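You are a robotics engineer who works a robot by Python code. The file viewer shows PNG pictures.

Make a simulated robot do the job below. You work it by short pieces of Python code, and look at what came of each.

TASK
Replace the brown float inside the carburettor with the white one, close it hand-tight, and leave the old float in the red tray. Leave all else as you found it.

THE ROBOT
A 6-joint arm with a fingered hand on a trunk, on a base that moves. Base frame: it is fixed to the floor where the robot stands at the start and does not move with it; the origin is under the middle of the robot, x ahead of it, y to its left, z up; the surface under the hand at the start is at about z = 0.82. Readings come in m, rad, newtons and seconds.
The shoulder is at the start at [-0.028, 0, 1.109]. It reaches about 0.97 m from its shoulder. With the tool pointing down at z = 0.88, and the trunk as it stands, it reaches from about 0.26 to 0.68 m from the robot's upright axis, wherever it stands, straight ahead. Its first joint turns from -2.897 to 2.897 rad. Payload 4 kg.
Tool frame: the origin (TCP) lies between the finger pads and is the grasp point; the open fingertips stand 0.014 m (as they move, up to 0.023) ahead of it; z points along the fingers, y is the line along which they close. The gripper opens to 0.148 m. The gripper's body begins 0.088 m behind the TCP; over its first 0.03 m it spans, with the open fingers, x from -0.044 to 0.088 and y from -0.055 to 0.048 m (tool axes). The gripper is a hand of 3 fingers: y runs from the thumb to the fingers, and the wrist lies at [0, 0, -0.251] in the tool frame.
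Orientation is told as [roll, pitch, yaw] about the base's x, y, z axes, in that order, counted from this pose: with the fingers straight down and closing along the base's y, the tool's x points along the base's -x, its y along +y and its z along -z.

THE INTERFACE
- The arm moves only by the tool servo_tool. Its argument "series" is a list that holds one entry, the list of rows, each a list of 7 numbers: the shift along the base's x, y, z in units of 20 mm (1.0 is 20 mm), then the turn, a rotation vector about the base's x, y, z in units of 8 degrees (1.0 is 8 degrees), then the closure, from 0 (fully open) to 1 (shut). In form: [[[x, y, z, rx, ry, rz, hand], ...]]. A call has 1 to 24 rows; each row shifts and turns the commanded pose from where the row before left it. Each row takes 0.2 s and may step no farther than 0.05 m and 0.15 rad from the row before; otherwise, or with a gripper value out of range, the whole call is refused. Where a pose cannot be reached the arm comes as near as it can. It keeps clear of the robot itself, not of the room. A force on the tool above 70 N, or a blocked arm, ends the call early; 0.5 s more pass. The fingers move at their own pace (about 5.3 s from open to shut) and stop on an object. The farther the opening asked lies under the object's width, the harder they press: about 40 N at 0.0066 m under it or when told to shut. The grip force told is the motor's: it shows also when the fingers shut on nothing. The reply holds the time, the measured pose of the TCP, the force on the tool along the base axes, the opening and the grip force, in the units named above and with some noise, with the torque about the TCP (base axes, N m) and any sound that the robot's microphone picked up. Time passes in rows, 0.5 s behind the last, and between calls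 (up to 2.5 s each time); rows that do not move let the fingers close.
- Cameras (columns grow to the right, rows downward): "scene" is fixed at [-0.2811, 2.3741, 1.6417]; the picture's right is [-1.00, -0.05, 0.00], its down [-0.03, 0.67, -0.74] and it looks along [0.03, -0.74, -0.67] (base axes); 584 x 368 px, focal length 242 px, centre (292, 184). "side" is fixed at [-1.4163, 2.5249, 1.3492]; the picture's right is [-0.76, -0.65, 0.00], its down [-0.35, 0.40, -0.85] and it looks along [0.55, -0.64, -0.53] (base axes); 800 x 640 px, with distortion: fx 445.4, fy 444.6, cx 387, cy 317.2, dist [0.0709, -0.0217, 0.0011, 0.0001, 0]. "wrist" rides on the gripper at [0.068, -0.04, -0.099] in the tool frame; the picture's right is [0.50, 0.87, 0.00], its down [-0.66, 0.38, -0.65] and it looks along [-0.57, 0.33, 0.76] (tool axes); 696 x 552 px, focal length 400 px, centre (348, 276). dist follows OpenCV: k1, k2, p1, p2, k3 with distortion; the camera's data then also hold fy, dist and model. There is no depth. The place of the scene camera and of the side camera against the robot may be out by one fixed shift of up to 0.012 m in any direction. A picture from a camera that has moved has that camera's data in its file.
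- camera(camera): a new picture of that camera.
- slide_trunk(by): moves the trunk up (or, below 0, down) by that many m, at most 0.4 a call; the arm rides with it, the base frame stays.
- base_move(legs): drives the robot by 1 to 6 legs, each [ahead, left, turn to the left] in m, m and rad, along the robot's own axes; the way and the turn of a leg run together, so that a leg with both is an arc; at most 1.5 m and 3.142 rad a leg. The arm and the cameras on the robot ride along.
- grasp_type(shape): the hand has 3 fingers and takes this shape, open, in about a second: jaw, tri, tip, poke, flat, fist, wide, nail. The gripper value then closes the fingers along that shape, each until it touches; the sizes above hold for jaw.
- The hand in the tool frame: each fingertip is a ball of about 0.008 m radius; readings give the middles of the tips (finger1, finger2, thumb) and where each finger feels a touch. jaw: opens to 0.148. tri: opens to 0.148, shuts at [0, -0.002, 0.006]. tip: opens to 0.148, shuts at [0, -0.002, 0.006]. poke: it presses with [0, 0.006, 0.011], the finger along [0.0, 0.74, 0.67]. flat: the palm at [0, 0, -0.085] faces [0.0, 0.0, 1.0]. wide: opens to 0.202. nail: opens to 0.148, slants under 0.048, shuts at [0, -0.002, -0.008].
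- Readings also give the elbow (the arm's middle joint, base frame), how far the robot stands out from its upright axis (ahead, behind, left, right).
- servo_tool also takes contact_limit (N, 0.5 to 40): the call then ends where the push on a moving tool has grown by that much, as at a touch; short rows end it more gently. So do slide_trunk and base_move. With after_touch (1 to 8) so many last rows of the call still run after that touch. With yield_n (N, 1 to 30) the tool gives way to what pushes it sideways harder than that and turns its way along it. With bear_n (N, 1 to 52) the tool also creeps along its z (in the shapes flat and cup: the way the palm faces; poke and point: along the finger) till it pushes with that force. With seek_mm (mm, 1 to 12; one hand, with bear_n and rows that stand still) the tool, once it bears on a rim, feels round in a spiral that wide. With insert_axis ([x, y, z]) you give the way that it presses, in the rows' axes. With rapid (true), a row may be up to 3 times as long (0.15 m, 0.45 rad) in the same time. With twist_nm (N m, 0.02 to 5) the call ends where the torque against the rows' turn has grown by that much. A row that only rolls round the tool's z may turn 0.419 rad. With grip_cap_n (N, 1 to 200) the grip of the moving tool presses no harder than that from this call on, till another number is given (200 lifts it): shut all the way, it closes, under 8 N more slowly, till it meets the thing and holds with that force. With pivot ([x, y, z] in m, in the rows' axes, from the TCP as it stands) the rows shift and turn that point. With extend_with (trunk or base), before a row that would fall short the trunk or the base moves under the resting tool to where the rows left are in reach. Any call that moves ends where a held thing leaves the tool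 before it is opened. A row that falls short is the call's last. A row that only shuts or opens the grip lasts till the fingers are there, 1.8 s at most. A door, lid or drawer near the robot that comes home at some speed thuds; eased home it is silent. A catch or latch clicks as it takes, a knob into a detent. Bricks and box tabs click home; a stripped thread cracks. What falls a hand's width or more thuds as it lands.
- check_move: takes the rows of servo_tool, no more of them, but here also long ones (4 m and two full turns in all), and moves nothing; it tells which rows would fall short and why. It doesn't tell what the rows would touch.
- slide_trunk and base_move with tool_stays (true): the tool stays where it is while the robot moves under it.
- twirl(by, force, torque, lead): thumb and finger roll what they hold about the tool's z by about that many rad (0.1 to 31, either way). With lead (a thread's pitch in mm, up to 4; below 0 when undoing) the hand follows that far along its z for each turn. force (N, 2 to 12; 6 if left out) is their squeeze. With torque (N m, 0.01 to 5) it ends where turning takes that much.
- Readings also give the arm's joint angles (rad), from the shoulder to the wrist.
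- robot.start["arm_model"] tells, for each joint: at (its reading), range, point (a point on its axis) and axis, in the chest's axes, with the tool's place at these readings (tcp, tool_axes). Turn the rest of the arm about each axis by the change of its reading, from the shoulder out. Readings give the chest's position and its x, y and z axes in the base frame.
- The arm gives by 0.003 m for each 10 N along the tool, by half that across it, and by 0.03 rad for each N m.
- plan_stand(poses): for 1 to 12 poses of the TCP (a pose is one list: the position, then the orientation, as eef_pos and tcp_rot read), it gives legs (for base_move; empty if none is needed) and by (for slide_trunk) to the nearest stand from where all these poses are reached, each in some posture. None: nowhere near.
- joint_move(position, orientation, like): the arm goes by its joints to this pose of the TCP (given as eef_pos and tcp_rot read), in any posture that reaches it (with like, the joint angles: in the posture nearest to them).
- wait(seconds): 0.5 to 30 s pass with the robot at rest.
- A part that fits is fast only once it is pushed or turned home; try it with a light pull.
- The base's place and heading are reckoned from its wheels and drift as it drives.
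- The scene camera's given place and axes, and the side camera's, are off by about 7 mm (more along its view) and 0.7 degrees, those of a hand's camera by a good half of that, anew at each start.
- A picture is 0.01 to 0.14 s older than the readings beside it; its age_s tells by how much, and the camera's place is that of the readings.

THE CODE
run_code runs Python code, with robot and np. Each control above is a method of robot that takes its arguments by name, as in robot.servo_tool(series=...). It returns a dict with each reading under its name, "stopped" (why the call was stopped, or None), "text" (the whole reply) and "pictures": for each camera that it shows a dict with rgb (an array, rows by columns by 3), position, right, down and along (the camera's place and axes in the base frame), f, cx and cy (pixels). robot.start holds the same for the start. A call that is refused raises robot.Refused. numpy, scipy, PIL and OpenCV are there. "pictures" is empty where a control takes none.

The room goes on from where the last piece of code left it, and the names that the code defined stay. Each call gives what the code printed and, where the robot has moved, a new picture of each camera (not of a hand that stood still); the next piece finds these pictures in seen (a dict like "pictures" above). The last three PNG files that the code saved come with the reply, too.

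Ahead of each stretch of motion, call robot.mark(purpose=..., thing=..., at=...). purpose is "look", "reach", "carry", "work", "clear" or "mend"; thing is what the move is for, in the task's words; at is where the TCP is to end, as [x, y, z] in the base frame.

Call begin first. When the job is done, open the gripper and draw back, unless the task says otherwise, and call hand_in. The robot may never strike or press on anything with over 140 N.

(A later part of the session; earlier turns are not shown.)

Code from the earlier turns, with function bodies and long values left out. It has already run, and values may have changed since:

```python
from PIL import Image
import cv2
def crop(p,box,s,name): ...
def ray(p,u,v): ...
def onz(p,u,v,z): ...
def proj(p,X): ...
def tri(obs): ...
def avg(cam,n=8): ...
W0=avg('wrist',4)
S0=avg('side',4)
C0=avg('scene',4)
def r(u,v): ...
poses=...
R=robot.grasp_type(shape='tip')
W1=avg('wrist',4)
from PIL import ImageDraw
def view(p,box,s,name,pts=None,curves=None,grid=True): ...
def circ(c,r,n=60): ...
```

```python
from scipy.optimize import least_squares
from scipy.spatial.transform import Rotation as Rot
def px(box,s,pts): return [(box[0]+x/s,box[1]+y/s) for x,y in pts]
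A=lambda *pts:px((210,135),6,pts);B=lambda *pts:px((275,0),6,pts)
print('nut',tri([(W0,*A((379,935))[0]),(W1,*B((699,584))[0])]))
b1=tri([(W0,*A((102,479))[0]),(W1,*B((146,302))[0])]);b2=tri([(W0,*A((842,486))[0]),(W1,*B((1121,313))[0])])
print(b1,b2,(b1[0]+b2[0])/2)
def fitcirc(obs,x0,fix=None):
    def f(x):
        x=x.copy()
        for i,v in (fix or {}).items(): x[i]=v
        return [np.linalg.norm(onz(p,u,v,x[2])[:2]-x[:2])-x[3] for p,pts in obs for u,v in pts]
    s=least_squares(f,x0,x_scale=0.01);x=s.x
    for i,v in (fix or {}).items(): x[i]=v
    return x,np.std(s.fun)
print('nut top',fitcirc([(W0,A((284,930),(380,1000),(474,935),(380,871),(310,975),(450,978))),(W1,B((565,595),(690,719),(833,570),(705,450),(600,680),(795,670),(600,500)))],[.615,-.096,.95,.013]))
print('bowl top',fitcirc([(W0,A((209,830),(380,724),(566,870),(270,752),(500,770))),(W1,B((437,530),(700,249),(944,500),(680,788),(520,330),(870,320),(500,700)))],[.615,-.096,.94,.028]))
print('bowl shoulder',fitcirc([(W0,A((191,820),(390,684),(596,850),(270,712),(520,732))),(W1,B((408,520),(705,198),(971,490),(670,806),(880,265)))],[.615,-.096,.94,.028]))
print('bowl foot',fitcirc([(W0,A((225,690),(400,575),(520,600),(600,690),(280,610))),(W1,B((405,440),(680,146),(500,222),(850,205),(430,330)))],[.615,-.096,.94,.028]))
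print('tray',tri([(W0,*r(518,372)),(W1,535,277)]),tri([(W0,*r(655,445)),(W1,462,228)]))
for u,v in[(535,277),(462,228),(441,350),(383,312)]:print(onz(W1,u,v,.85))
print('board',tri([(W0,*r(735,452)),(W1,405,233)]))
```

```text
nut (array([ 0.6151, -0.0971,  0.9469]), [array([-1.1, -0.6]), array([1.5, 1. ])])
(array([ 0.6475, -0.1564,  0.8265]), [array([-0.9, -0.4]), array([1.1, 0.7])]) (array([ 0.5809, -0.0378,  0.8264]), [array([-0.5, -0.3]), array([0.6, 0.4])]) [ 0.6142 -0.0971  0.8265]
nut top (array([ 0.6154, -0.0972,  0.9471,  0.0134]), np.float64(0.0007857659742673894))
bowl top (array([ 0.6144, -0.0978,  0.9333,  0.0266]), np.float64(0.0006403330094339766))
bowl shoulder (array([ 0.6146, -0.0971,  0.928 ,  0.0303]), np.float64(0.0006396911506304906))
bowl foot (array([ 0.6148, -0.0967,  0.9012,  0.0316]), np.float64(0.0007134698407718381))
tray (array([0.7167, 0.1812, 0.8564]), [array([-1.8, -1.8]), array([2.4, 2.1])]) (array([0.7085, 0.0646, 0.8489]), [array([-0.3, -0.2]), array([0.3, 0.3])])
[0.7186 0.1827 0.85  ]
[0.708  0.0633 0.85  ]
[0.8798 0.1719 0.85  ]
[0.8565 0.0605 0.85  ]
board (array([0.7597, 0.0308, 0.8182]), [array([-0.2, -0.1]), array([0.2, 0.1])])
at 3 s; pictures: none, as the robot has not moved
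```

```python
LAST=R
def brief(R):
    print({k:R.get(k) for k in('t','stopped','eef_pos','tcp_rot','wrist_force','wrist_torque','grip_width','finger_force','fingertips')})
    known=('t:','eef_pos','tcp_rot','wrist_force','wrist_torque','grip_width','finger_force','shape','fingertips','elbow','trunk travel','robot x','stands out','chest')
    for l in R['text'].split('\n'):
        if not l.startswith(known): print('   ',l)
def cl(w): return float(np.clip(1-w/0.148,0,1))
def servo(rows,**kw):
    global LAST
    LAST=robot.servo_tool(series=[[list(map(float,r_)) for r_ in rows]],**kw);brief(LAST);return LAST
def rows_path(way,hand,n,rot=None,start=None,ease=True,smooth=0.015):
    p0=np.array(LAST['eef_pos'] if start is None else start,float)
    pts=[p0]+[np.array(w_,float) for w_ in way]
    if len(pts)>2:   # round the corners
        q=[pts[0]]
        for a,b,c in zip(pts,pts[1:],pts[2:]):
            da=min(smooth,np.linalg.norm(a-b)/2);dc=min(smooth,np.linalg.norm(c-b)/2)
            a1=b+(a-b)/np.linalg.norm(a-b)*da;c1=b+(c-b)/np.linalg.norm(c-b)*dc
            q+=[(1-t)**2*a1+2*t*(1-t)*b+t*t*c1 for t in np.linspace(0,1,9)]
        pts=q+[pts[-1]]
    pts=np.array(pts);s=np.r_[0,np.cumsum(np.linalg.norm(np.diff(pts,axis=0),axis=1))]
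    t=np.linspace(0,1,n+1)
    if ease: t=0.35*t+0.65*(3*t*t-2*t**3)
    Q=np.stack([np.interp(t*s[-1],s,pts[:,i]) for i in range(3)],1)
    rv=np.zeros(3)
    if rot is not None: rv=(Rot.from_euler('xyz',rot)*Rot.from_euler('xyz',LAST['tcp_rot']).inv()).as_rotvec()
    h=np.broadcast_to(hand,(n,))
    return [list((Q[i+1]-Q[i])/0.02)+list(rv*(t[i+1]-t[i])/np.radians(8))+[h[i]] for i in range(n)]
def go(way,hand,n,rot=None,**kw):
    if np.ndim(way)==1: way=[way]
    return servo(rows_path(way,hand,n,rot),**kw)
def still(hand,n): return [[0,0,0,0,0,0,hand]]*n
R=go([0.615,-0.097,0.985],cl(0.048),16,rot=[0,0,0])
W2=avg('wrist',4)
```

```text
{'t': 6.2, 'stopped': None, 'eef_pos': [0.6147, -0.0959, 0.985], 'tcp_rot': [0.001, -0.001, -0.002], 'wrist_force': [-0.1, -0.2, 0.1], 'wrist_torque': [0.0, 0.01, 0.0], 'grip_width': 0.0469, 'finger_force': 0.1, 'fingertips': [[0.028, 0.0167, 0.0061], [-0.0281, 0.0156, 0.0054], [-0.0004, -0.0322, 0.0064]]}
    joint angles: [0.218, 0.269, 0.0, 1.887, 0.042, 0.843, -1.813]
    joints allow a turn about the tool's z of: [4.712, -1.047]
at 6 s; pictures: scene, wrist, side
```

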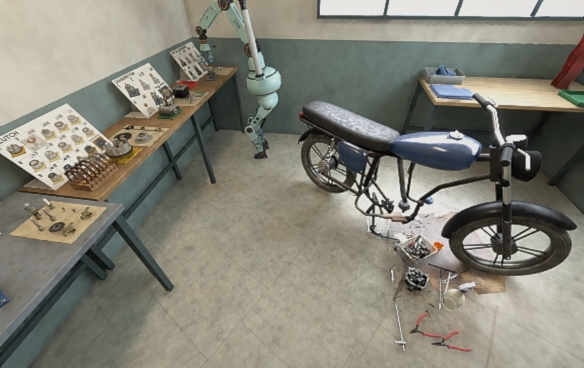

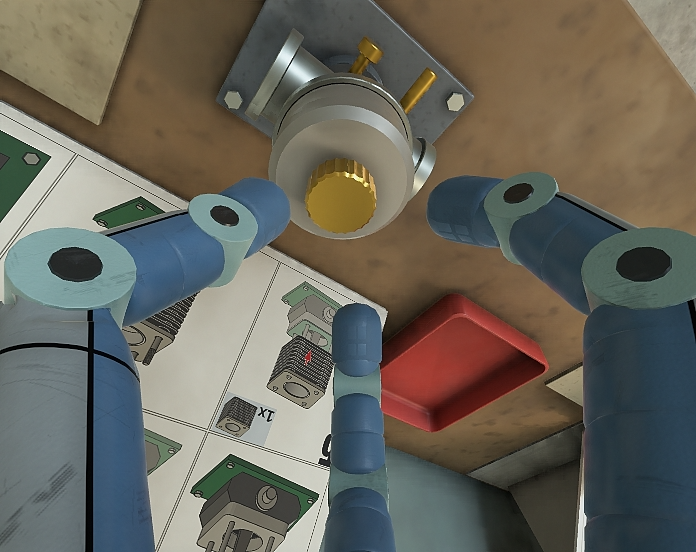

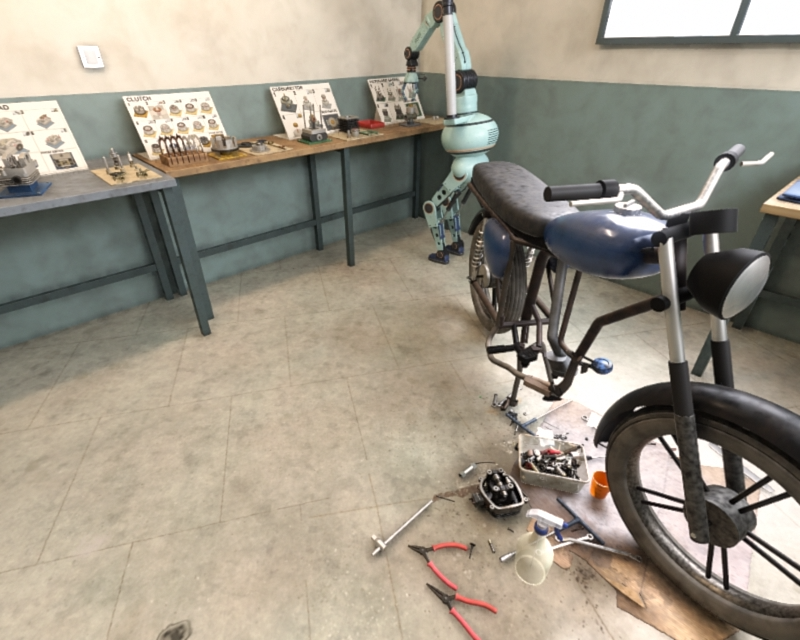

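```python
R0=np.diag([-1.,1,-1])
def toolR(R): return Rot.from_euler('xyz',R['tcp_rot']).as_matrix()@R0
def tips(R): return [np.array(R['eef_pos'])+toolR(R)@np.array(t) for t in R['fingertips']]
def ball(p,c,r=0.008):
    d=c-p['position'];d/=np.linalg.norm(d);a=np.cross(d,[0,0,1]);a/=np.linalg.norm(a);b=np.cross(d,a)
    t=np.linspace(0,2*np.pi,40)[:,None];return c+r*(np.cos(t)*a+np.sin(t)*b)
R2=robot.camera(camera='wrist');print(R2['text'])
R2=LAST
print(toolR(R2).T@(W2['position']-R2['eef_pos']),[toolR(R2).T@W2[k] for k in('right','down','along')])
view(W2,(170,70,570,400),3.5,'a.png',pts=tips(R2),curves=[ball(W2,t) for t in tips(R2)]+[circ([.6154,-.0972,.9471],.0134),circ([.6146,-.0972,.9333],.0266)])
view(W0,(0,0,696,552),2,'b.png',pts=tips(robot.start),curves=[ball(W0,t) for t in tips(robot.start)])
```

```text
taken
[ 0.07   -0.0388 -0.0982] [array([0.5   , 0.866 , 0.0003]), array([-0.6557,  0.3789, -0.6531]), array([-0.5657,  0.3263,  0.7573])]
at 6 s; pictures: a.png, b.png
```

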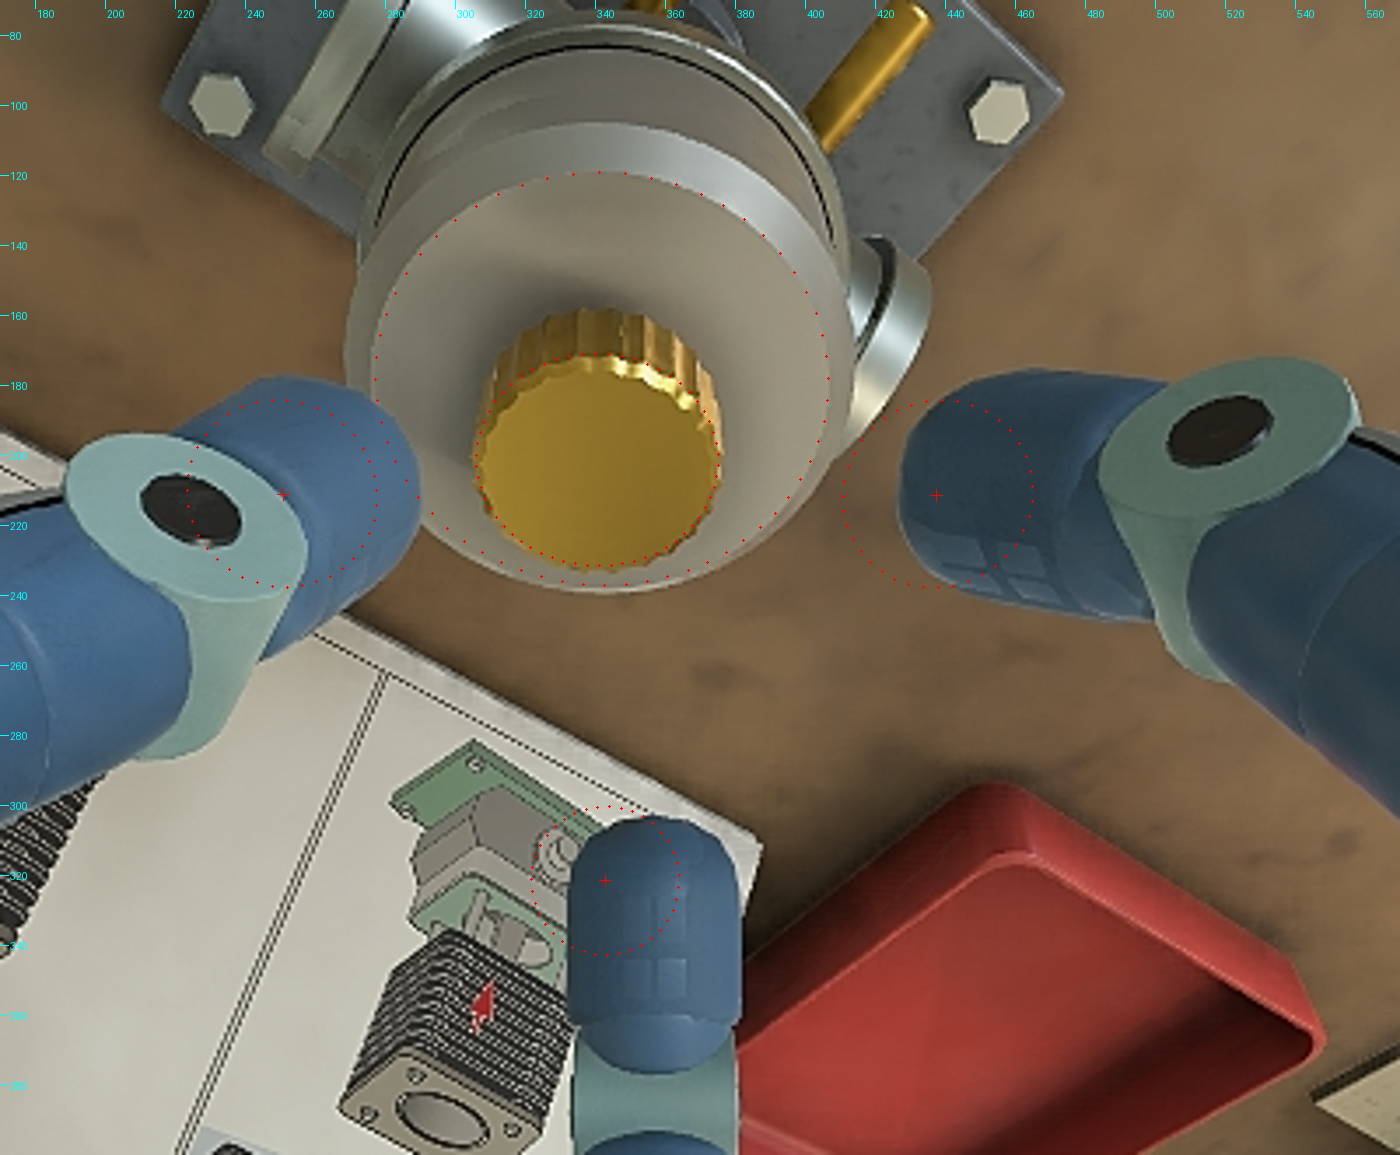

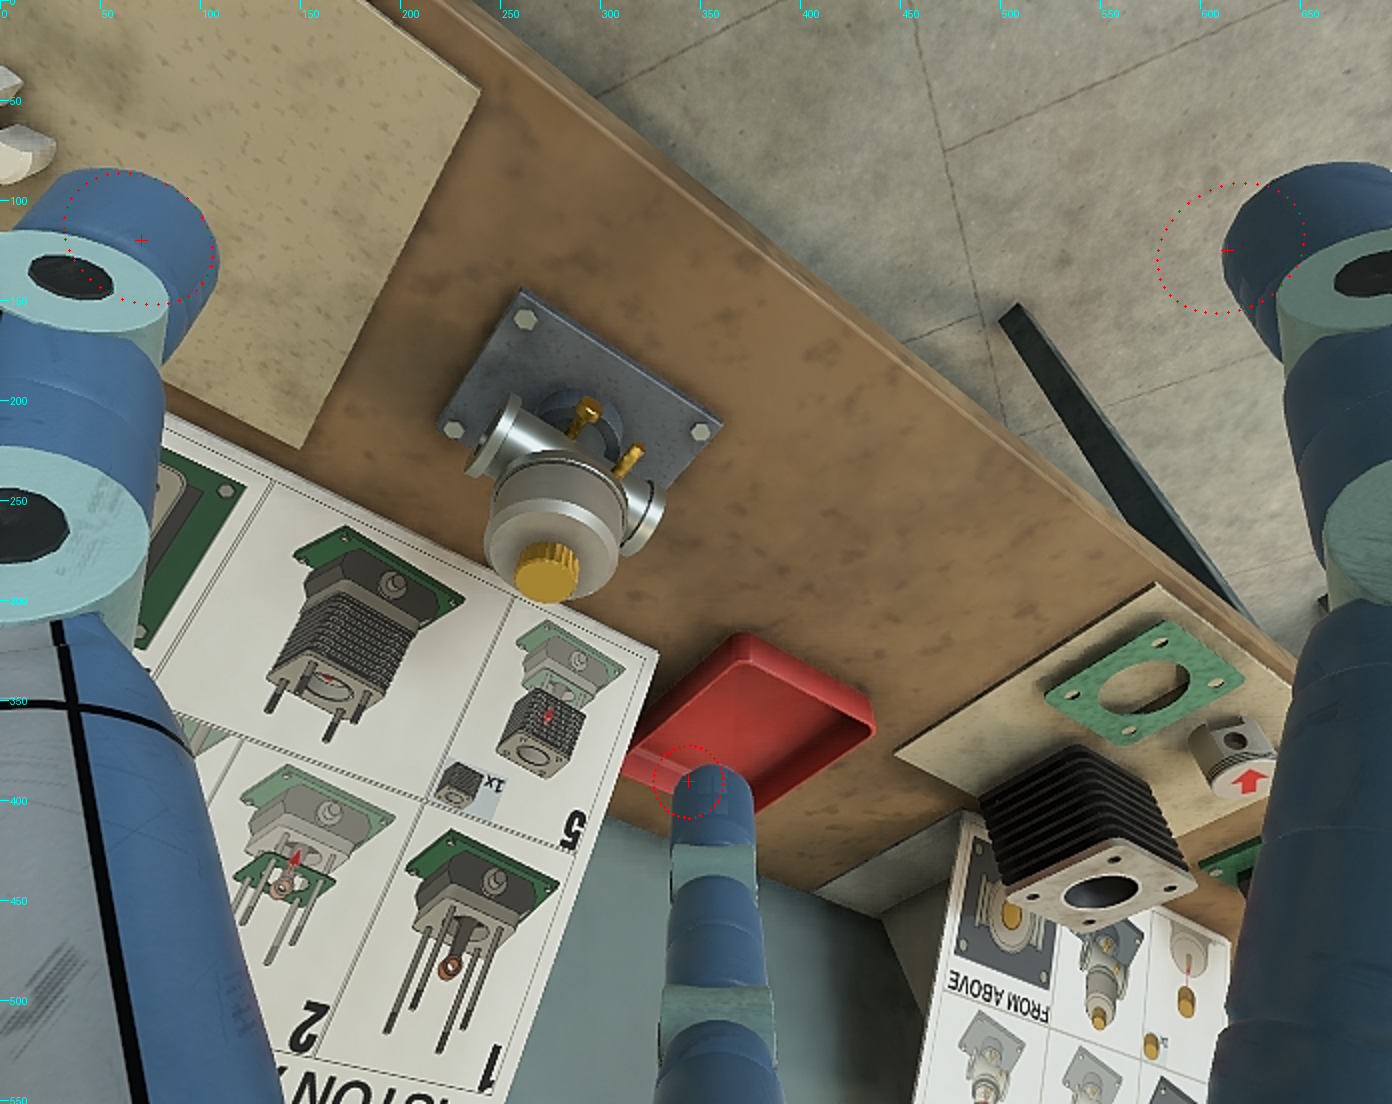

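```python
for i in range(6):
    q=robot.camera(camera='wrist');p=q['pictures']['wrist']
    g=lambda a:cv2.cvtColor(a,cv2.COLOR_RGB2GRAY)[20:170,220:470].astype(np.float32)
    print(q.keys() if i==0 else '',p['position'],p['along'],np.round(cv2.phaseCorrelate(g(W2['rgb']),g(p['rgb']))[0],2))
view(W2,(0,160,350,330),4,'a.png');view(W2,(346,160,696,330),4,'b.png')
view(W2,(300,290,420,552),5,'c1.png');view(W1,(300,290,420,552),5,'c2.png')
im=Image.new('RGB',(1200,1310));im.paste(Image.open('c1.png'),(0,0));im.paste(Image.open('c2.png'),(600,0))
import os;os.remove('c1.png');os.remove('c2.png');im.save('c.png')
```

```text
dict_keys(['stopped', 'text', 'taken', 'pictures']) [ 0.5445 -0.1347  1.0831] [ 0.5671  0.3259 -0.7564] [-0.   -0.01]
 [ 0.5445 -0.1347  1.0831] [ 0.5671  0.3259 -0.7564] [-0.01 -0.01]
 [ 0.5445 -0.1347  1.0831] [ 0.5671  0.3259 -0.7564] [ 0.   -0.01]
 [ 0.5445 -0.1347  1.0831] [ 0.5671  0.3259 -0.7564] [-0. -0.]
 [ 0.5445 -0.1347  1.0831] [ 0.5671  0.3259 -0.7564] [-0. -0.]
 [ 0.5445 -0.1347  1.0831] [ 0.5671  0.3259 -0.7564] [-0.01 -0.01]
at 6 s; pictures: a.png, b.png, c.png
```

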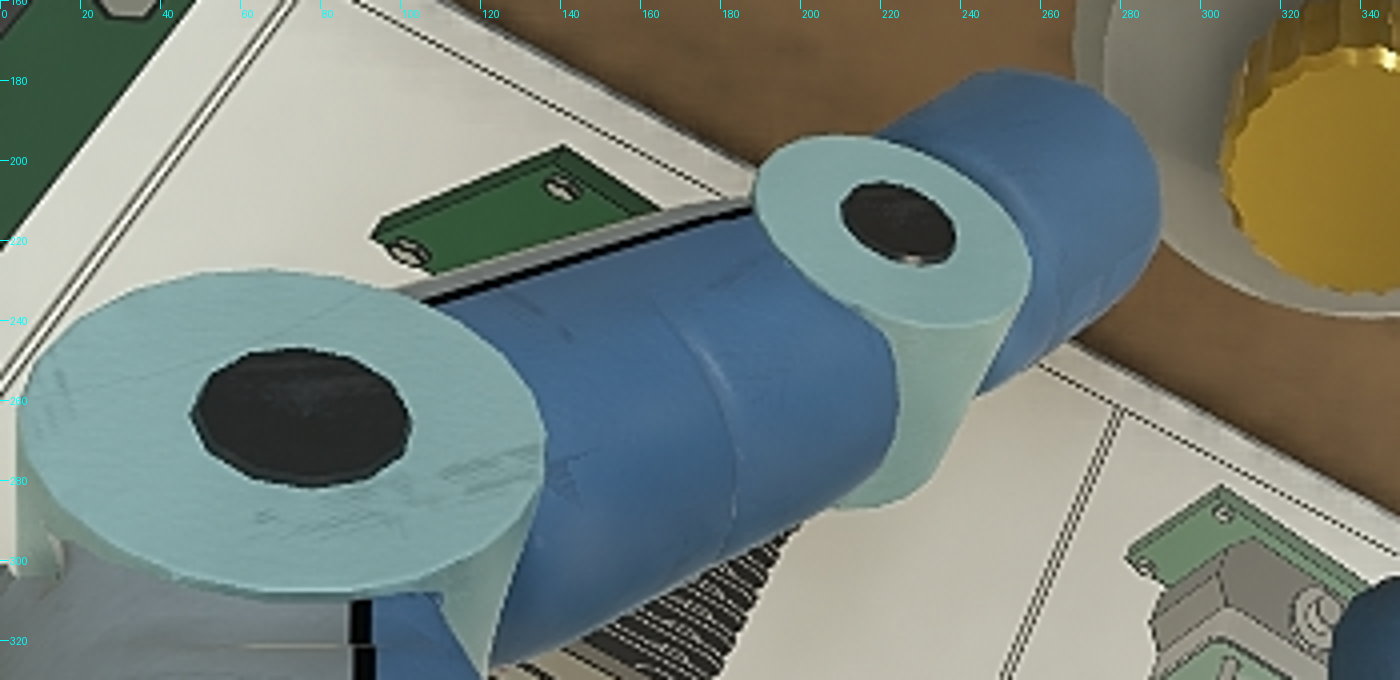

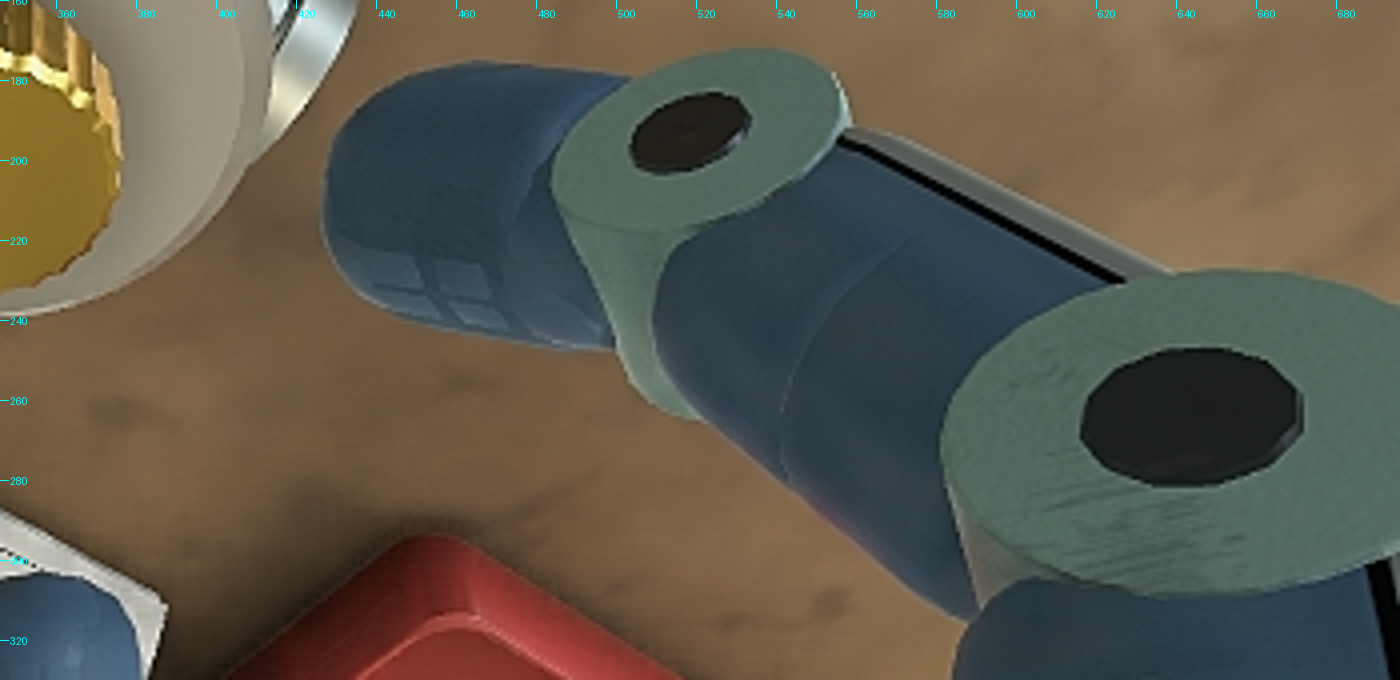

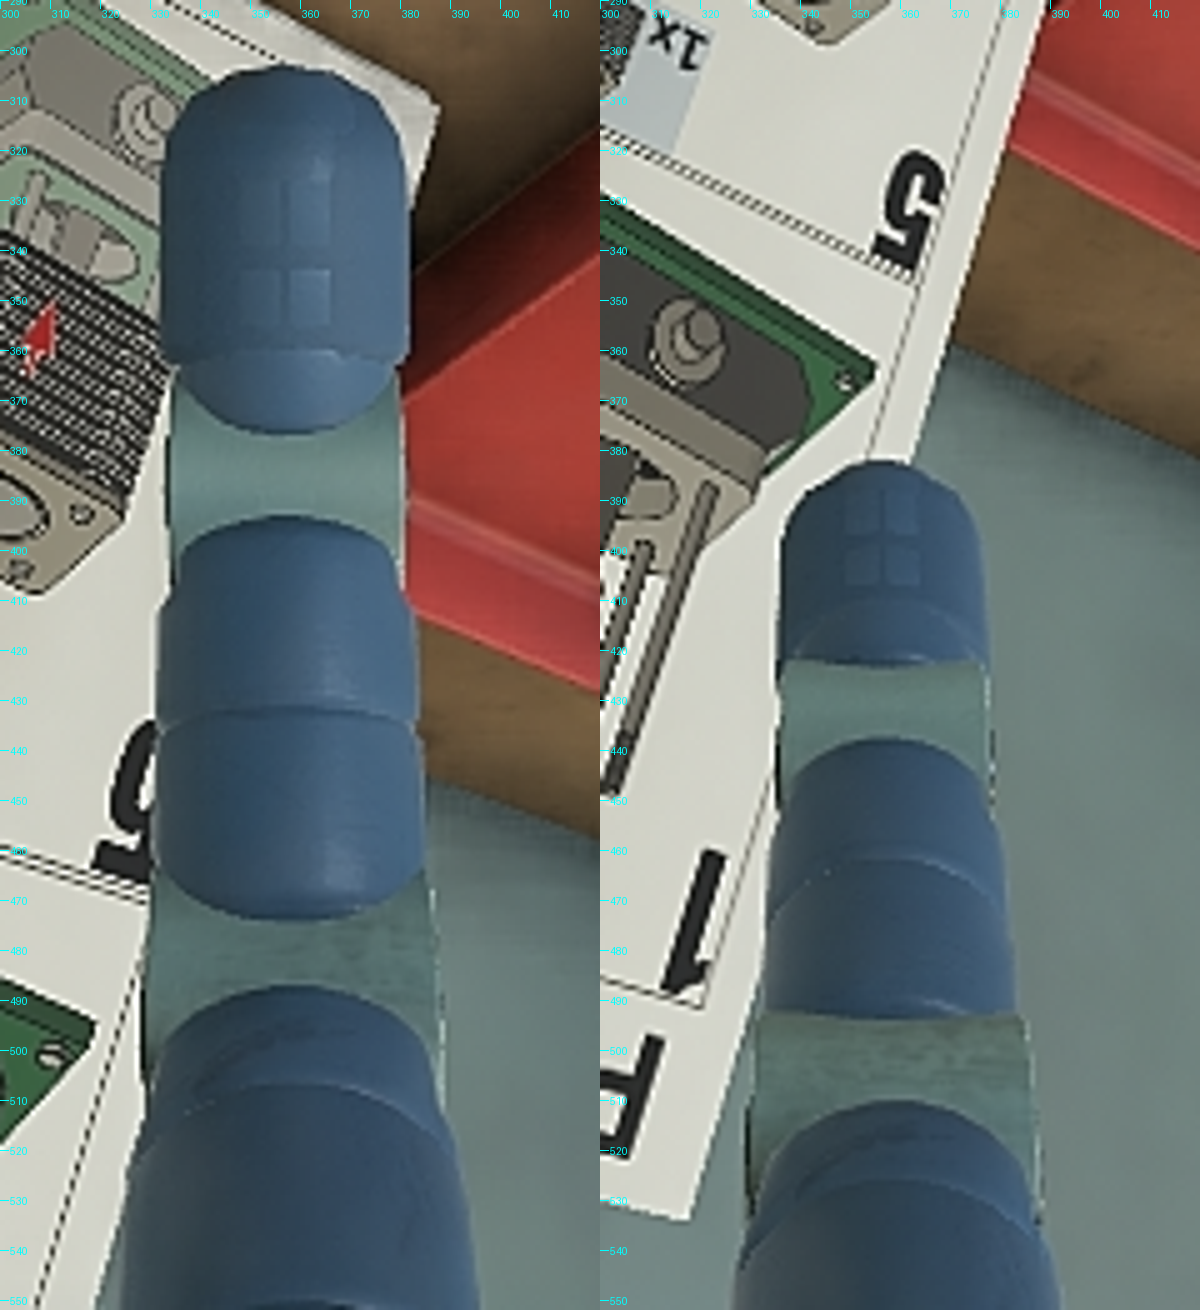

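```python
view(W1,(0,70,140,320),5,'d.png');view(W1,(556,70,696,320),5,'e.png')
```

```text
at 6 s; pictures: d.png, e.png
```

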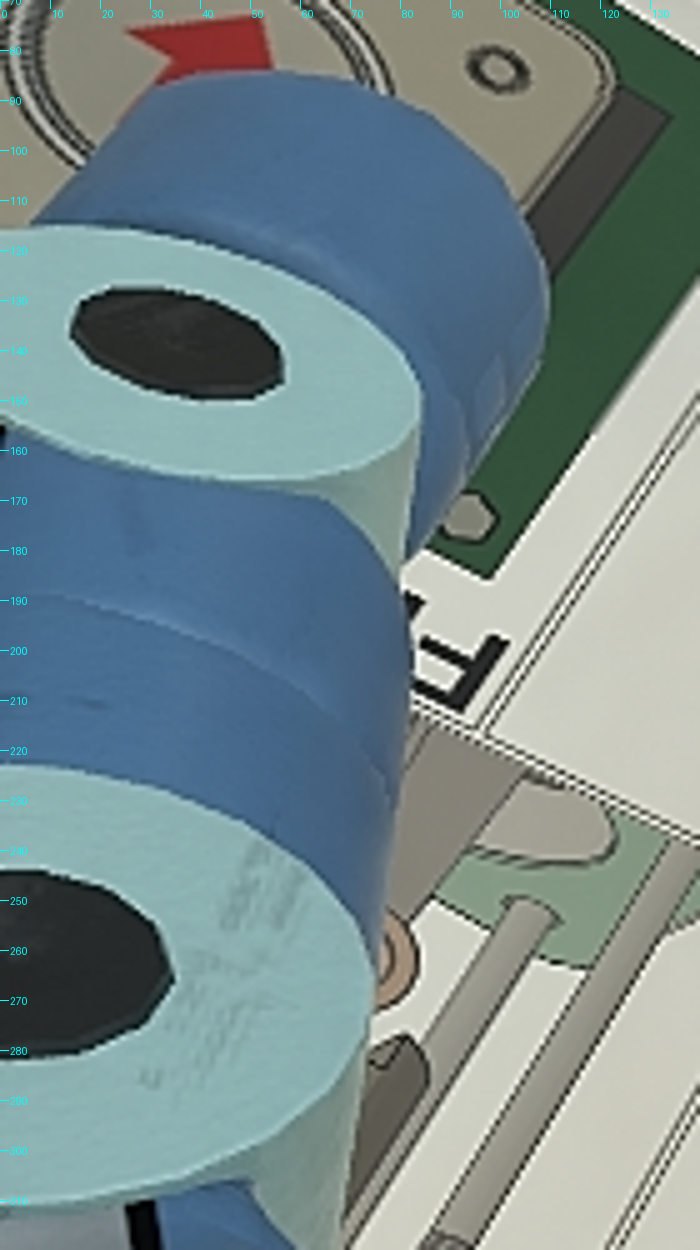

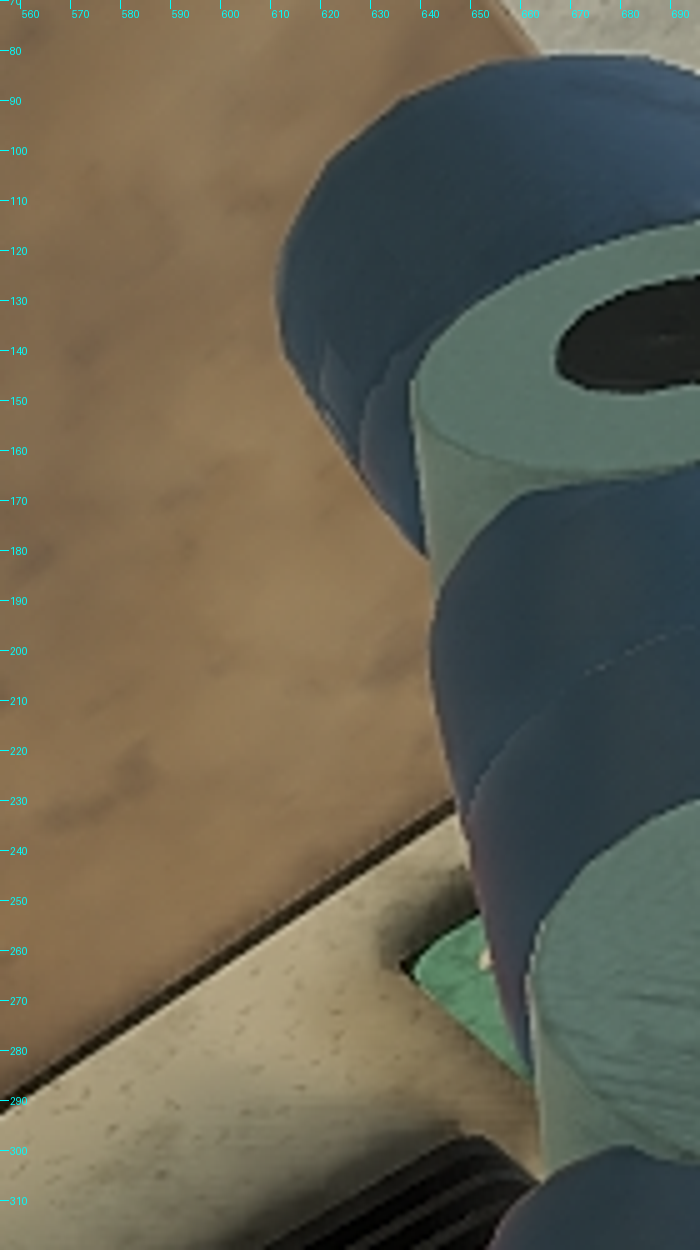

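```python
CP=np.array([0.0685,-0.0395,-0.099])
CR=np.array([[0.5,0.866,0],[-0.6557,0.3786,-0.6532],[-0.5657,0.3266,0.7572]]).T
u_,_,v_=np.linalg.svd(CR);CR=u_@v_
def camR(p):
    u_,_,v_=np.linalg.svd(np.stack([p['right'],p['down'],p['along']],1));return u_@v_
def toolpose(p):
    Rt=camR(p)@CR.T;return p['position']-Rt@CP,Rt
for p in(W0,W1,W2):
    t,Rt=toolpose(p);print(t,Rot.from_matrix(Rt@R0.T).as_euler('xyz'))
def corr(p,c,dp=np.zeros(6)):
    q=dict(p);Rc=camR(p);q['position']=p['position']+Rc@c[:3]+dp[:3]
    M=Rot.from_rotvec(dp[3:]).as_matrix()@Rc@Rot.from_rotvec(c[3:6]).as_matrix();q['right'],q['down'],q['along']=M.T
    if len(c)>6:q['f']=p['f']*(1+c[6])
    return q
def ortho(p,z,x0,x1,y0,y1,res):
    xs=np.arange(x1,x0,-res);ys=np.arange(y1,y0,-res);X,Y=np.meshgrid(xs,ys,indexing='ij')
    G=np.stack([X,Y,z(X,Y) if callable(z) else X*0+z],-1)
    uv=proj(p,G.reshape(-1,3)).reshape(*X.shape,2).astype(np.float32)
    return cv2.remap(p['rgb'],uv[...,0]-.5,uv[...,1]-.5,cv2.INTER_CUBIC),uv
def matches(p,q,z,box,res=0.0007):
    a,ua=ortho(p,z,*box,res);b,ub=ortho(q,z,*box,res)
    def prep(im):
        g=cv2.cvtColor(im,cv2.COLOR_RGB2GRAY).astype(np.float32)
        ok=((im[...,0].astype(int)>=im[...,2].astype(int)-4)&(im.sum(2)>0)).astype(np.uint8)
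        return cv2.GaussianBlur(g,(0,0),1.2)-cv2.GaussianBlur(g,(0,0),8),ok
    ga,oa=prep(a);gb,ob=prep(b);out=[];h=22;m=12
    for i in range(h+m,a.shape[0]-h-m,24):
        for j in range(h+m,a.shape[1]-h-m,24):
            if oa[i-h-m:i+h+m,j-h-m:j+h+m].mean()<.99 or ob[i-h-m:i+h+m,j-h-m:j+h+m].mean()<.99: continue
            T=ga[i-h:i+h+1,j-h:j+h+1];gx,gy=np.gradient(T);e=np.linalg.eigvalsh([[np.sum(gx*gx),np.sum(gx*gy)],[np.sum(gx*gy),np.sum(gy*gy)]])
            if e[0]<0.25*e[1]:continue
            c=cv2.matchTemplate(gb[i-h-m:i+h+m+1,j-h-m:j+h+m+1],T,cv2.TM_CCOEFF_NORMED);k,l=np.unravel_index(c.argmax(),c.shape)
            if c.max()<.85 or min(k,l)==0 or k==c.shape[0]-1 or l==c.shape[1]-1: continue
            sp=lambda a,b,c:0.5*(a-c)/(a-2*b+c)
            ii=i+k-m+sp(*c[k-1:k+2,l]);jj=j+l-m+sp(*c[k,l-1:l+2])
            from scipy.ndimage import map_coordinates as mc
            out.append((*ua[i,j],mc(ub[...,0],[[ii],[jj]],order=1)[0],mc(ub[...,1],[[ii],[jj]],order=1)[0]))
    return np.array(out)
zb=lambda X,Y:0.82+((X-0.758)-0.108*(Y-0.03))*1.55
Ws=[W0,W1,W2];M={}
for i,j in((0,1),(1,2),(0,2)):
    M[i,j,'t']=matches(Ws[i],Ws[j],0.818,(0.5,0.9,-0.3,0.3));M[i,j,'b']=matches(Ws[i],Ws[j],zb,(0.72,0.92,-0.4,0.03),0.0005)
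    print(i,j,len(M[i,j,'t']),len(M[i,j,'b']))
```

```text
[ 0.4447 -0.1191  1.1039] [ 0.0011 -0.0011  0.0006]
[ 0.6301 -0.1202  1.1043] [-0.0005 -0.001  -0.0031]
[ 0.6132 -0.0953  0.9842] [ 0.0006 -0.001  -0.002 ]
0 1 108 61
1 2 60 12
0 2 59 10
at 6 s; pictures: none, as the robot has not moved
```

```python
TC=dict(position=CP,right=CR[:,0],down=CR[:,1],along=CR[:,2],f=399.5,cx=348.,cy=276.)
def rays(p,uv):
    uv=np.asarray(uv,float);d=p['along']+((uv[:,:1]-p['cx'])*p['right']+(uv[:,1:2]-p['cy'])*p['down'])/p['f'];return d/np.linalg.norm(d,axis=1)[:,None]
def onplane(p,uv,n,d):
    D=rays(p,uv);return p['position']+D*((d-p['position']@n)/(D@n))[:,None]
def witheef(p,eef):
    q=dict(p);t,Rt=toolpose(p);q['position']=p['position']+0.7*(np.array(eef)-t);return q
Wb=[witheef(W0,[0.4448,-0.1202,1.1036]),witheef(W1,[0.6307,-0.1201,1.1032]),witheef(W2,[0.6147,-0.0959,0.985])]
fo=np.array(robot.start['fingertips']);f2=np.array(R2['fingertips'])
sil=[(f2[2],px((0,160),4,[(1010,68),(1085,84),(1145,140),(1162,215),(1135,288)])),
     (f2[0],px((346,160),4,[(470,61),(385,85),(333,140),(322,215),(365,298)])),
     (f2[1],px((300,290),5,[(162,180),(200,102),(290,64),(372,102),(407,185)])),
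     (fo[1],px((180,290),5,[(782,530),(812,490),(882,460),(950,490),(984,540)])),
     (fo[2],px((0,70),5,[(280,71),(400,98),(500,175),(549,290),(540,370)])),
     (fo[0],px((556,70),5,[(560,55),(420,92),(328,163),(276,280),(285,355)]))]
def res(x,usef=True,show=False):
    c=x[:7];dps=x[7:25].reshape(3,6);zt=x[25];nb=np.array([x[26],x[27],1]);db=x[28];rb=x[29]
    V=[corr(p,c,d) for p,d in zip(Wb,dps)];o=[]
    for (i,j,k),m in M.items():
        n,d=(np.array([0,0,1.]),zt) if k=='t' else (nb,db)
        o.append(((proj(V[j],onplane(V[i],m[:,:2],n,d))-m[:,2:])/0.3).ravel())
    e=np.concatenate(o);e=np.sign(e)*np.sqrt(2*np.log1p(e*e/2))
    pri=np.r_[c[:3]/0.004,c[3:6]/0.012,c[6]/0.01,dps[0]/[.003,.003,.0005,.001,.001,.005],dps[1]/[.0005,.0005,.0005,.001,.001,.001],dps[2]/[.0005,.0005,.0005,.001,.001,.001],(rb-0.0088)/0.001]
    T=corr(TC,c);s=[]
    for cen,uv in sil: s+=list((np.linalg.norm(np.cross(rays(T,uv),cen-T['position']),axis=1)-rb)/0.0007)
    nn=CR[:,0] # symmetry plane
    a=onplane(T,[(75.3,264.3)],np.array([1.,0,0]),x[30])[0];b=a-2*(a@nn)*nn
    s2=list((proj(T,b)-[643.7,264.3])/0.7)+[(x[30]-0.0105)/0.001]
    for uv,dist in(((357.2,350),.145),((357.3,385),.14),((358.4,490),.125),((356.4,400),.18),((356.8,435),.17),((358.3,510),.145)):
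        s2.append((T['position']+rays(T,[uv])[0]*dist)@nn/0.0003)
    if show: print(np.median(abs(e)),np.round(s,1),np.round(s2,1))
    return np.r_[e,pri,np.array(s)*usef,np.array(s2)*usef]
x0=np.r_[np.zeros(25),0.818,-1.55,0.167,0.82-1.55*0.758+0.005,0.0088,0.0105]
for uf in(False,True):
    s=least_squares(res,x0,args=(uf,),x_scale=0.01);res(s.x,uf,True)
    cov=np.linalg.pinv(s.jac.T@s.jac);print(s.x[:7],np.sqrt(np.diag(cov))[:7]);print(s.x[7:25].reshape(3,6),s.x[25:])
XB=s.x;CAL=s.x[:7]
```

```text
0.3854243009917939 [-0.2 -0.1  0.9  2.   3.2  2.4 -1.9 -4.5 -4.7 -0.3 -2.9 -6.8 -3.   2.2
  6.2 -4.3 -8.3 -4.6  2.   6.7  0.7 -1.1 -2.3 -2.2 -1.   5.7  0.6 -4.2
 -9.6 -7.3] [   -26.       1.4 152632.       9.3      9.       8.6     10.2     10.
      9.6]
[-0.     -0.     -0.0001 -0.0019 -0.004  -0.0019 -0.    ] [0.004  0.004  0.004  0.0027 0.0063 0.0072 0.0054]
[[ 0.0031  0.0003  0.0002 -0.0006  0.0003 -0.0015]
 [-0.0002  0.0004  0.0001  0.0009 -0.0002  0.0005]
 [ 0.0001 -0.0004 -0.0002 -0.0003 -0.0001 -0.0004]] [  0.8221  -1.7224   0.1959  -0.4727   0.0088 152.6425]
0.3788155865636044 [ 0.8  0.8  0.9  0.7  0.6  0.9  0.2 -0.2 -0.9 -0.7 -1.7 -1.6 -0.2  0.7
  1.1 -0.8 -1.2 -0.2  0.4  1.5 -0.5  0.3  1.   1.2  1.4 -0.1 -0.8 -1.
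 -1.3 -1.2] [ 2.8 -3.9 -0.6  1.7  1.5  1.4  1.   1.1  1.7]
[-0.0006 -0.0029  0.0075 -0.0033 -0.0143  0.0044  0.0048] [0.0001 0.0004 0.0008 0.0024 0.0012 0.0009 0.0051]
[[ 0.0027  0.0025 -0.      0.0001  0.0004 -0.0022]
 [-0.0005  0.0003  0.0002  0.0017  0.0008  0.0007]
 [ 0.0004 -0.0004 -0.0002  0.0008  0.0001 -0.0005]] [ 0.8143 -1.7394  0.2174 -0.5034  0.009   0.0099]
at 6 s; pictures: none, as the robot has not moved
```

```python
V=[corr(p,CAL,d) for p,d in zip(Wb,XB[7:25].reshape(3,6))]
C=lambda *pts:px((170,70),3.5,pts)
nut_obs=[A((284,930),(380,1000),(474,935),(380,871),(310,975),(450,978)),B((565,595),(690,719),(833,570),(705,445),(600,680),(795,670),(595,495)),C((472,470),(595,572),(722,462),(600,358),(510,540),(690,535))]
top_obs=[A((209,830),(380,724),(566,870),(270,752),(500,770)),B((437,530),(700,249),(944,500),(680,788),(520,330),(870,320),(500,700)),C((374,390),(600,171),(830,385),(600,589),(450,226),(760,232),(760,530))]
print(fitcirc(list(zip(V,nut_obs)),[.615,-.096,.95,.013]),fitcirc(list(zip(V,top_obs)),[.615,-.096,.93,.026]))
R=go([0.6172,-0.0985,0.955],cl(0.037),6,rot=[0,0,0],contact_limit=4)
W3=avg('wrist',3);R3=R
```

```text
(array([ 0.6194, -0.0996,  0.9445,  0.0132]), np.float64(0.00034837199326294475)) (array([ 0.6188, -0.0999,  0.9305,  0.0261]), np.float64(0.0002652585679131195))
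{'t': 8.1, 'stopped': None, 'eef_pos': [0.6166, -0.0991, 0.954], 'tcp_rot': [0.001, -0.001, -0.002], 'wrist_force': [0.6, -0.1, -0.6], 'wrist_torque': [0.02, 0.0, 0.03], 'grip_width': 0.0374, 'finger_force': 0.0, 'fingertips': [[0.0233, 0.013, 0.0065], [-0.0233, 0.0133, 0.0054], [0.0001, -0.0262, 0.0058]]}
    joint angles: [0.218, 0.326, 0.0, 1.901, 0.045, 0.773, -1.82]
    joints allow a turn about the tool's z of: [4.712, -1.047]
at 8 s; pictures: scene, wrist, side
```

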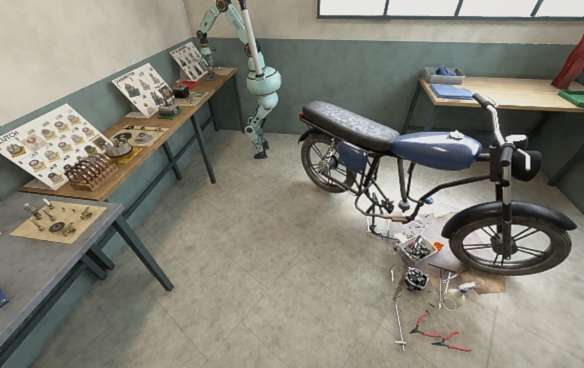

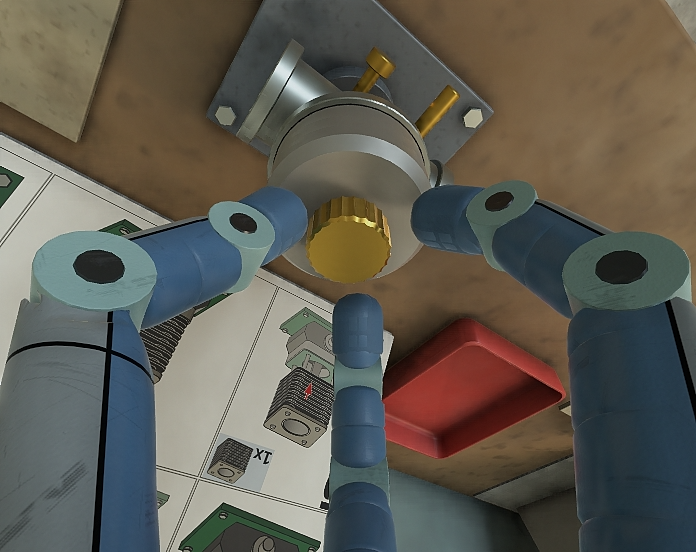

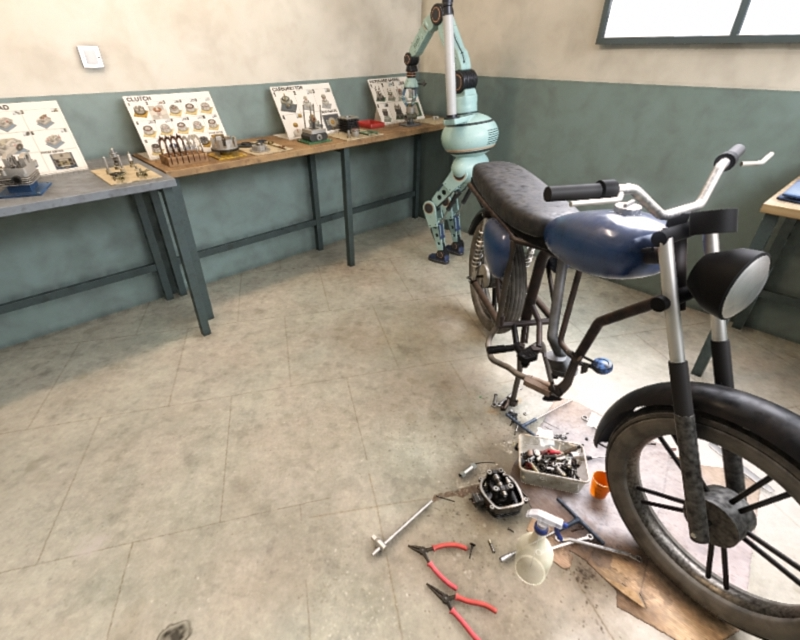

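```python
V3=corr(witheef(W3,R3['eef_pos']),CAL);print(toolpose(W3)[0])
view(V3,(240,80,480,340),5,'a.png',pts=tips(R3),curves=[ball(V3,t) for t in tips(R3)]+[circ([.6194,-.0996,.9445],.0132),circ([.6188,-.0999,.9305],.0261),circ([.6188,-.0999,.9305],.0132)])
```

```text
[ 0.6177 -0.0997  0.9559]
at 8 s; pictures: a.png
```

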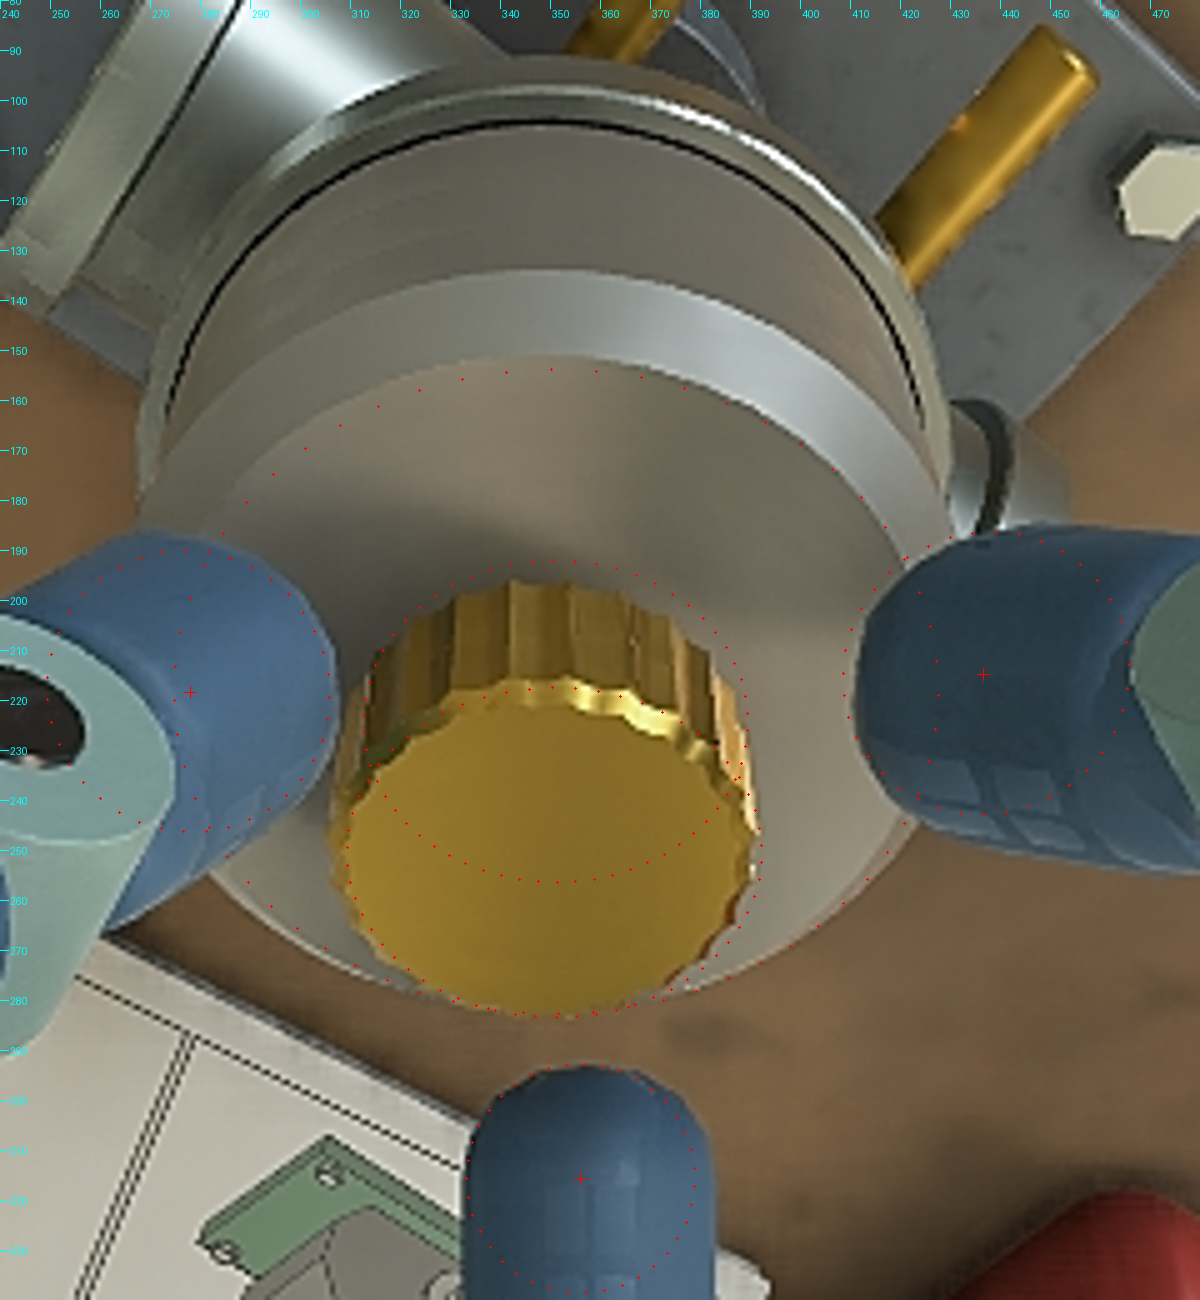

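```python
CMD=np.array([0.6173,-0.0995,0.955]);CROT=Rot.from_euler('xyz',[0.001,-0.001,-0.002])
def servo(rows,**kw):
    global LAST,CMD,CROT
    LAST=robot.servo_tool(series=[[list(map(float,r_)) for r_ in rows]],**kw);brief(LAST)
    if LAST['stopped'] or any(k in kw for k in('bear_n','yield_n','pivot')): sync()
    else:
        CMD=CMD+np.sum([r_[:3] for r_ in rows],0)*0.02
        for r_ in rows: CROT=Rot.from_rotvec(np.array(r_[3:6])*np.radians(8))*CROT
    print('    CMD',CMD,CROT.as_euler('xyz'));return LAST
def sync(R=None):
    global CMD,CROT,LAST
    if R is not None: LAST=R
    p=robot.camera(camera='wrist')['pictures']['wrist']
    CMD=(np.array(LAST['eef_pos'])+toolpose(p)[0])/2;CROT=Rot.from_euler('xyz',LAST['tcp_rot'])
def plan(way,hand,n,rot=None,start=None,r0=None,**k):
    if np.ndim(way)==1: way=[way]
    rows=np.array(rows_path(way,hand,n,None,CMD if start is None else start,**k))
    if rot is not None:
        t=np.linspace(0,1,n+1);t=0.35*t+0.65*(3*t*t-2*t**3)
        rows[:,3:6]=np.outer(np.diff(t),(Rot.from_euler('xyz',rot)*(r0 if r0 is not None else CROT).inv()).as_rotvec())/np.radians(8)
    return rows.tolist()
def go(way,hand,n,rot=None,**kw): return servo(plan(way,hand,n,rot),**kw)
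robot.mark(purpose="reach",thing="carburettor's brass nut",at=[0.6194,-0.1017,0.946])
rows=plan([[0.6194,-0.1017,0.952],[0.6194,-0.1017,0.9425]],cl(0.037),9,ease=False)
R=servo(rows,contact_limit=2.0)
```

```text
{'t': 9.9, 'stopped': "stopped in row 6: the force on the tool changed by as much as was asked; the commanded pose now lies on the row's line, as far along as the tool got", 'eef_pos': [0.6199, -0.1024, 0.9498], 'tcp_rot': [0.001, -0.001, -0.002], 'wrist_force': [0.4, 0.8, 1.0], 'wrist_torque': [0.01, 0.01, 0.0], 'grip_width': 0.0374, 'finger_force': 0.0, 'fingertips': [[0.0233, 0.013, 0.0065], [-0.0233, 0.0133, 0.0054], [0.0001, -0.0262, 0.0058]]}
    touch: [[0.0216, 0.0129, 0.0143], [-0.0202, 0.0167, 0.0154], -]
    joint angles: [0.225, 0.34, 0.0, 1.894, 0.047, 0.764, -1.827]
    joints allow a turn about the tool's z of: [4.712, -1.047]
    stopped in row 6: the force on the tool changed by as much as was asked; the commanded pose now lies on the row's line, as far along as the tool got
    CMD [ 0.6192 -0.1026  0.9502] [ 0.001 -0.001 -0.002]
at 10 s; pictures: scene, wrist, side
```

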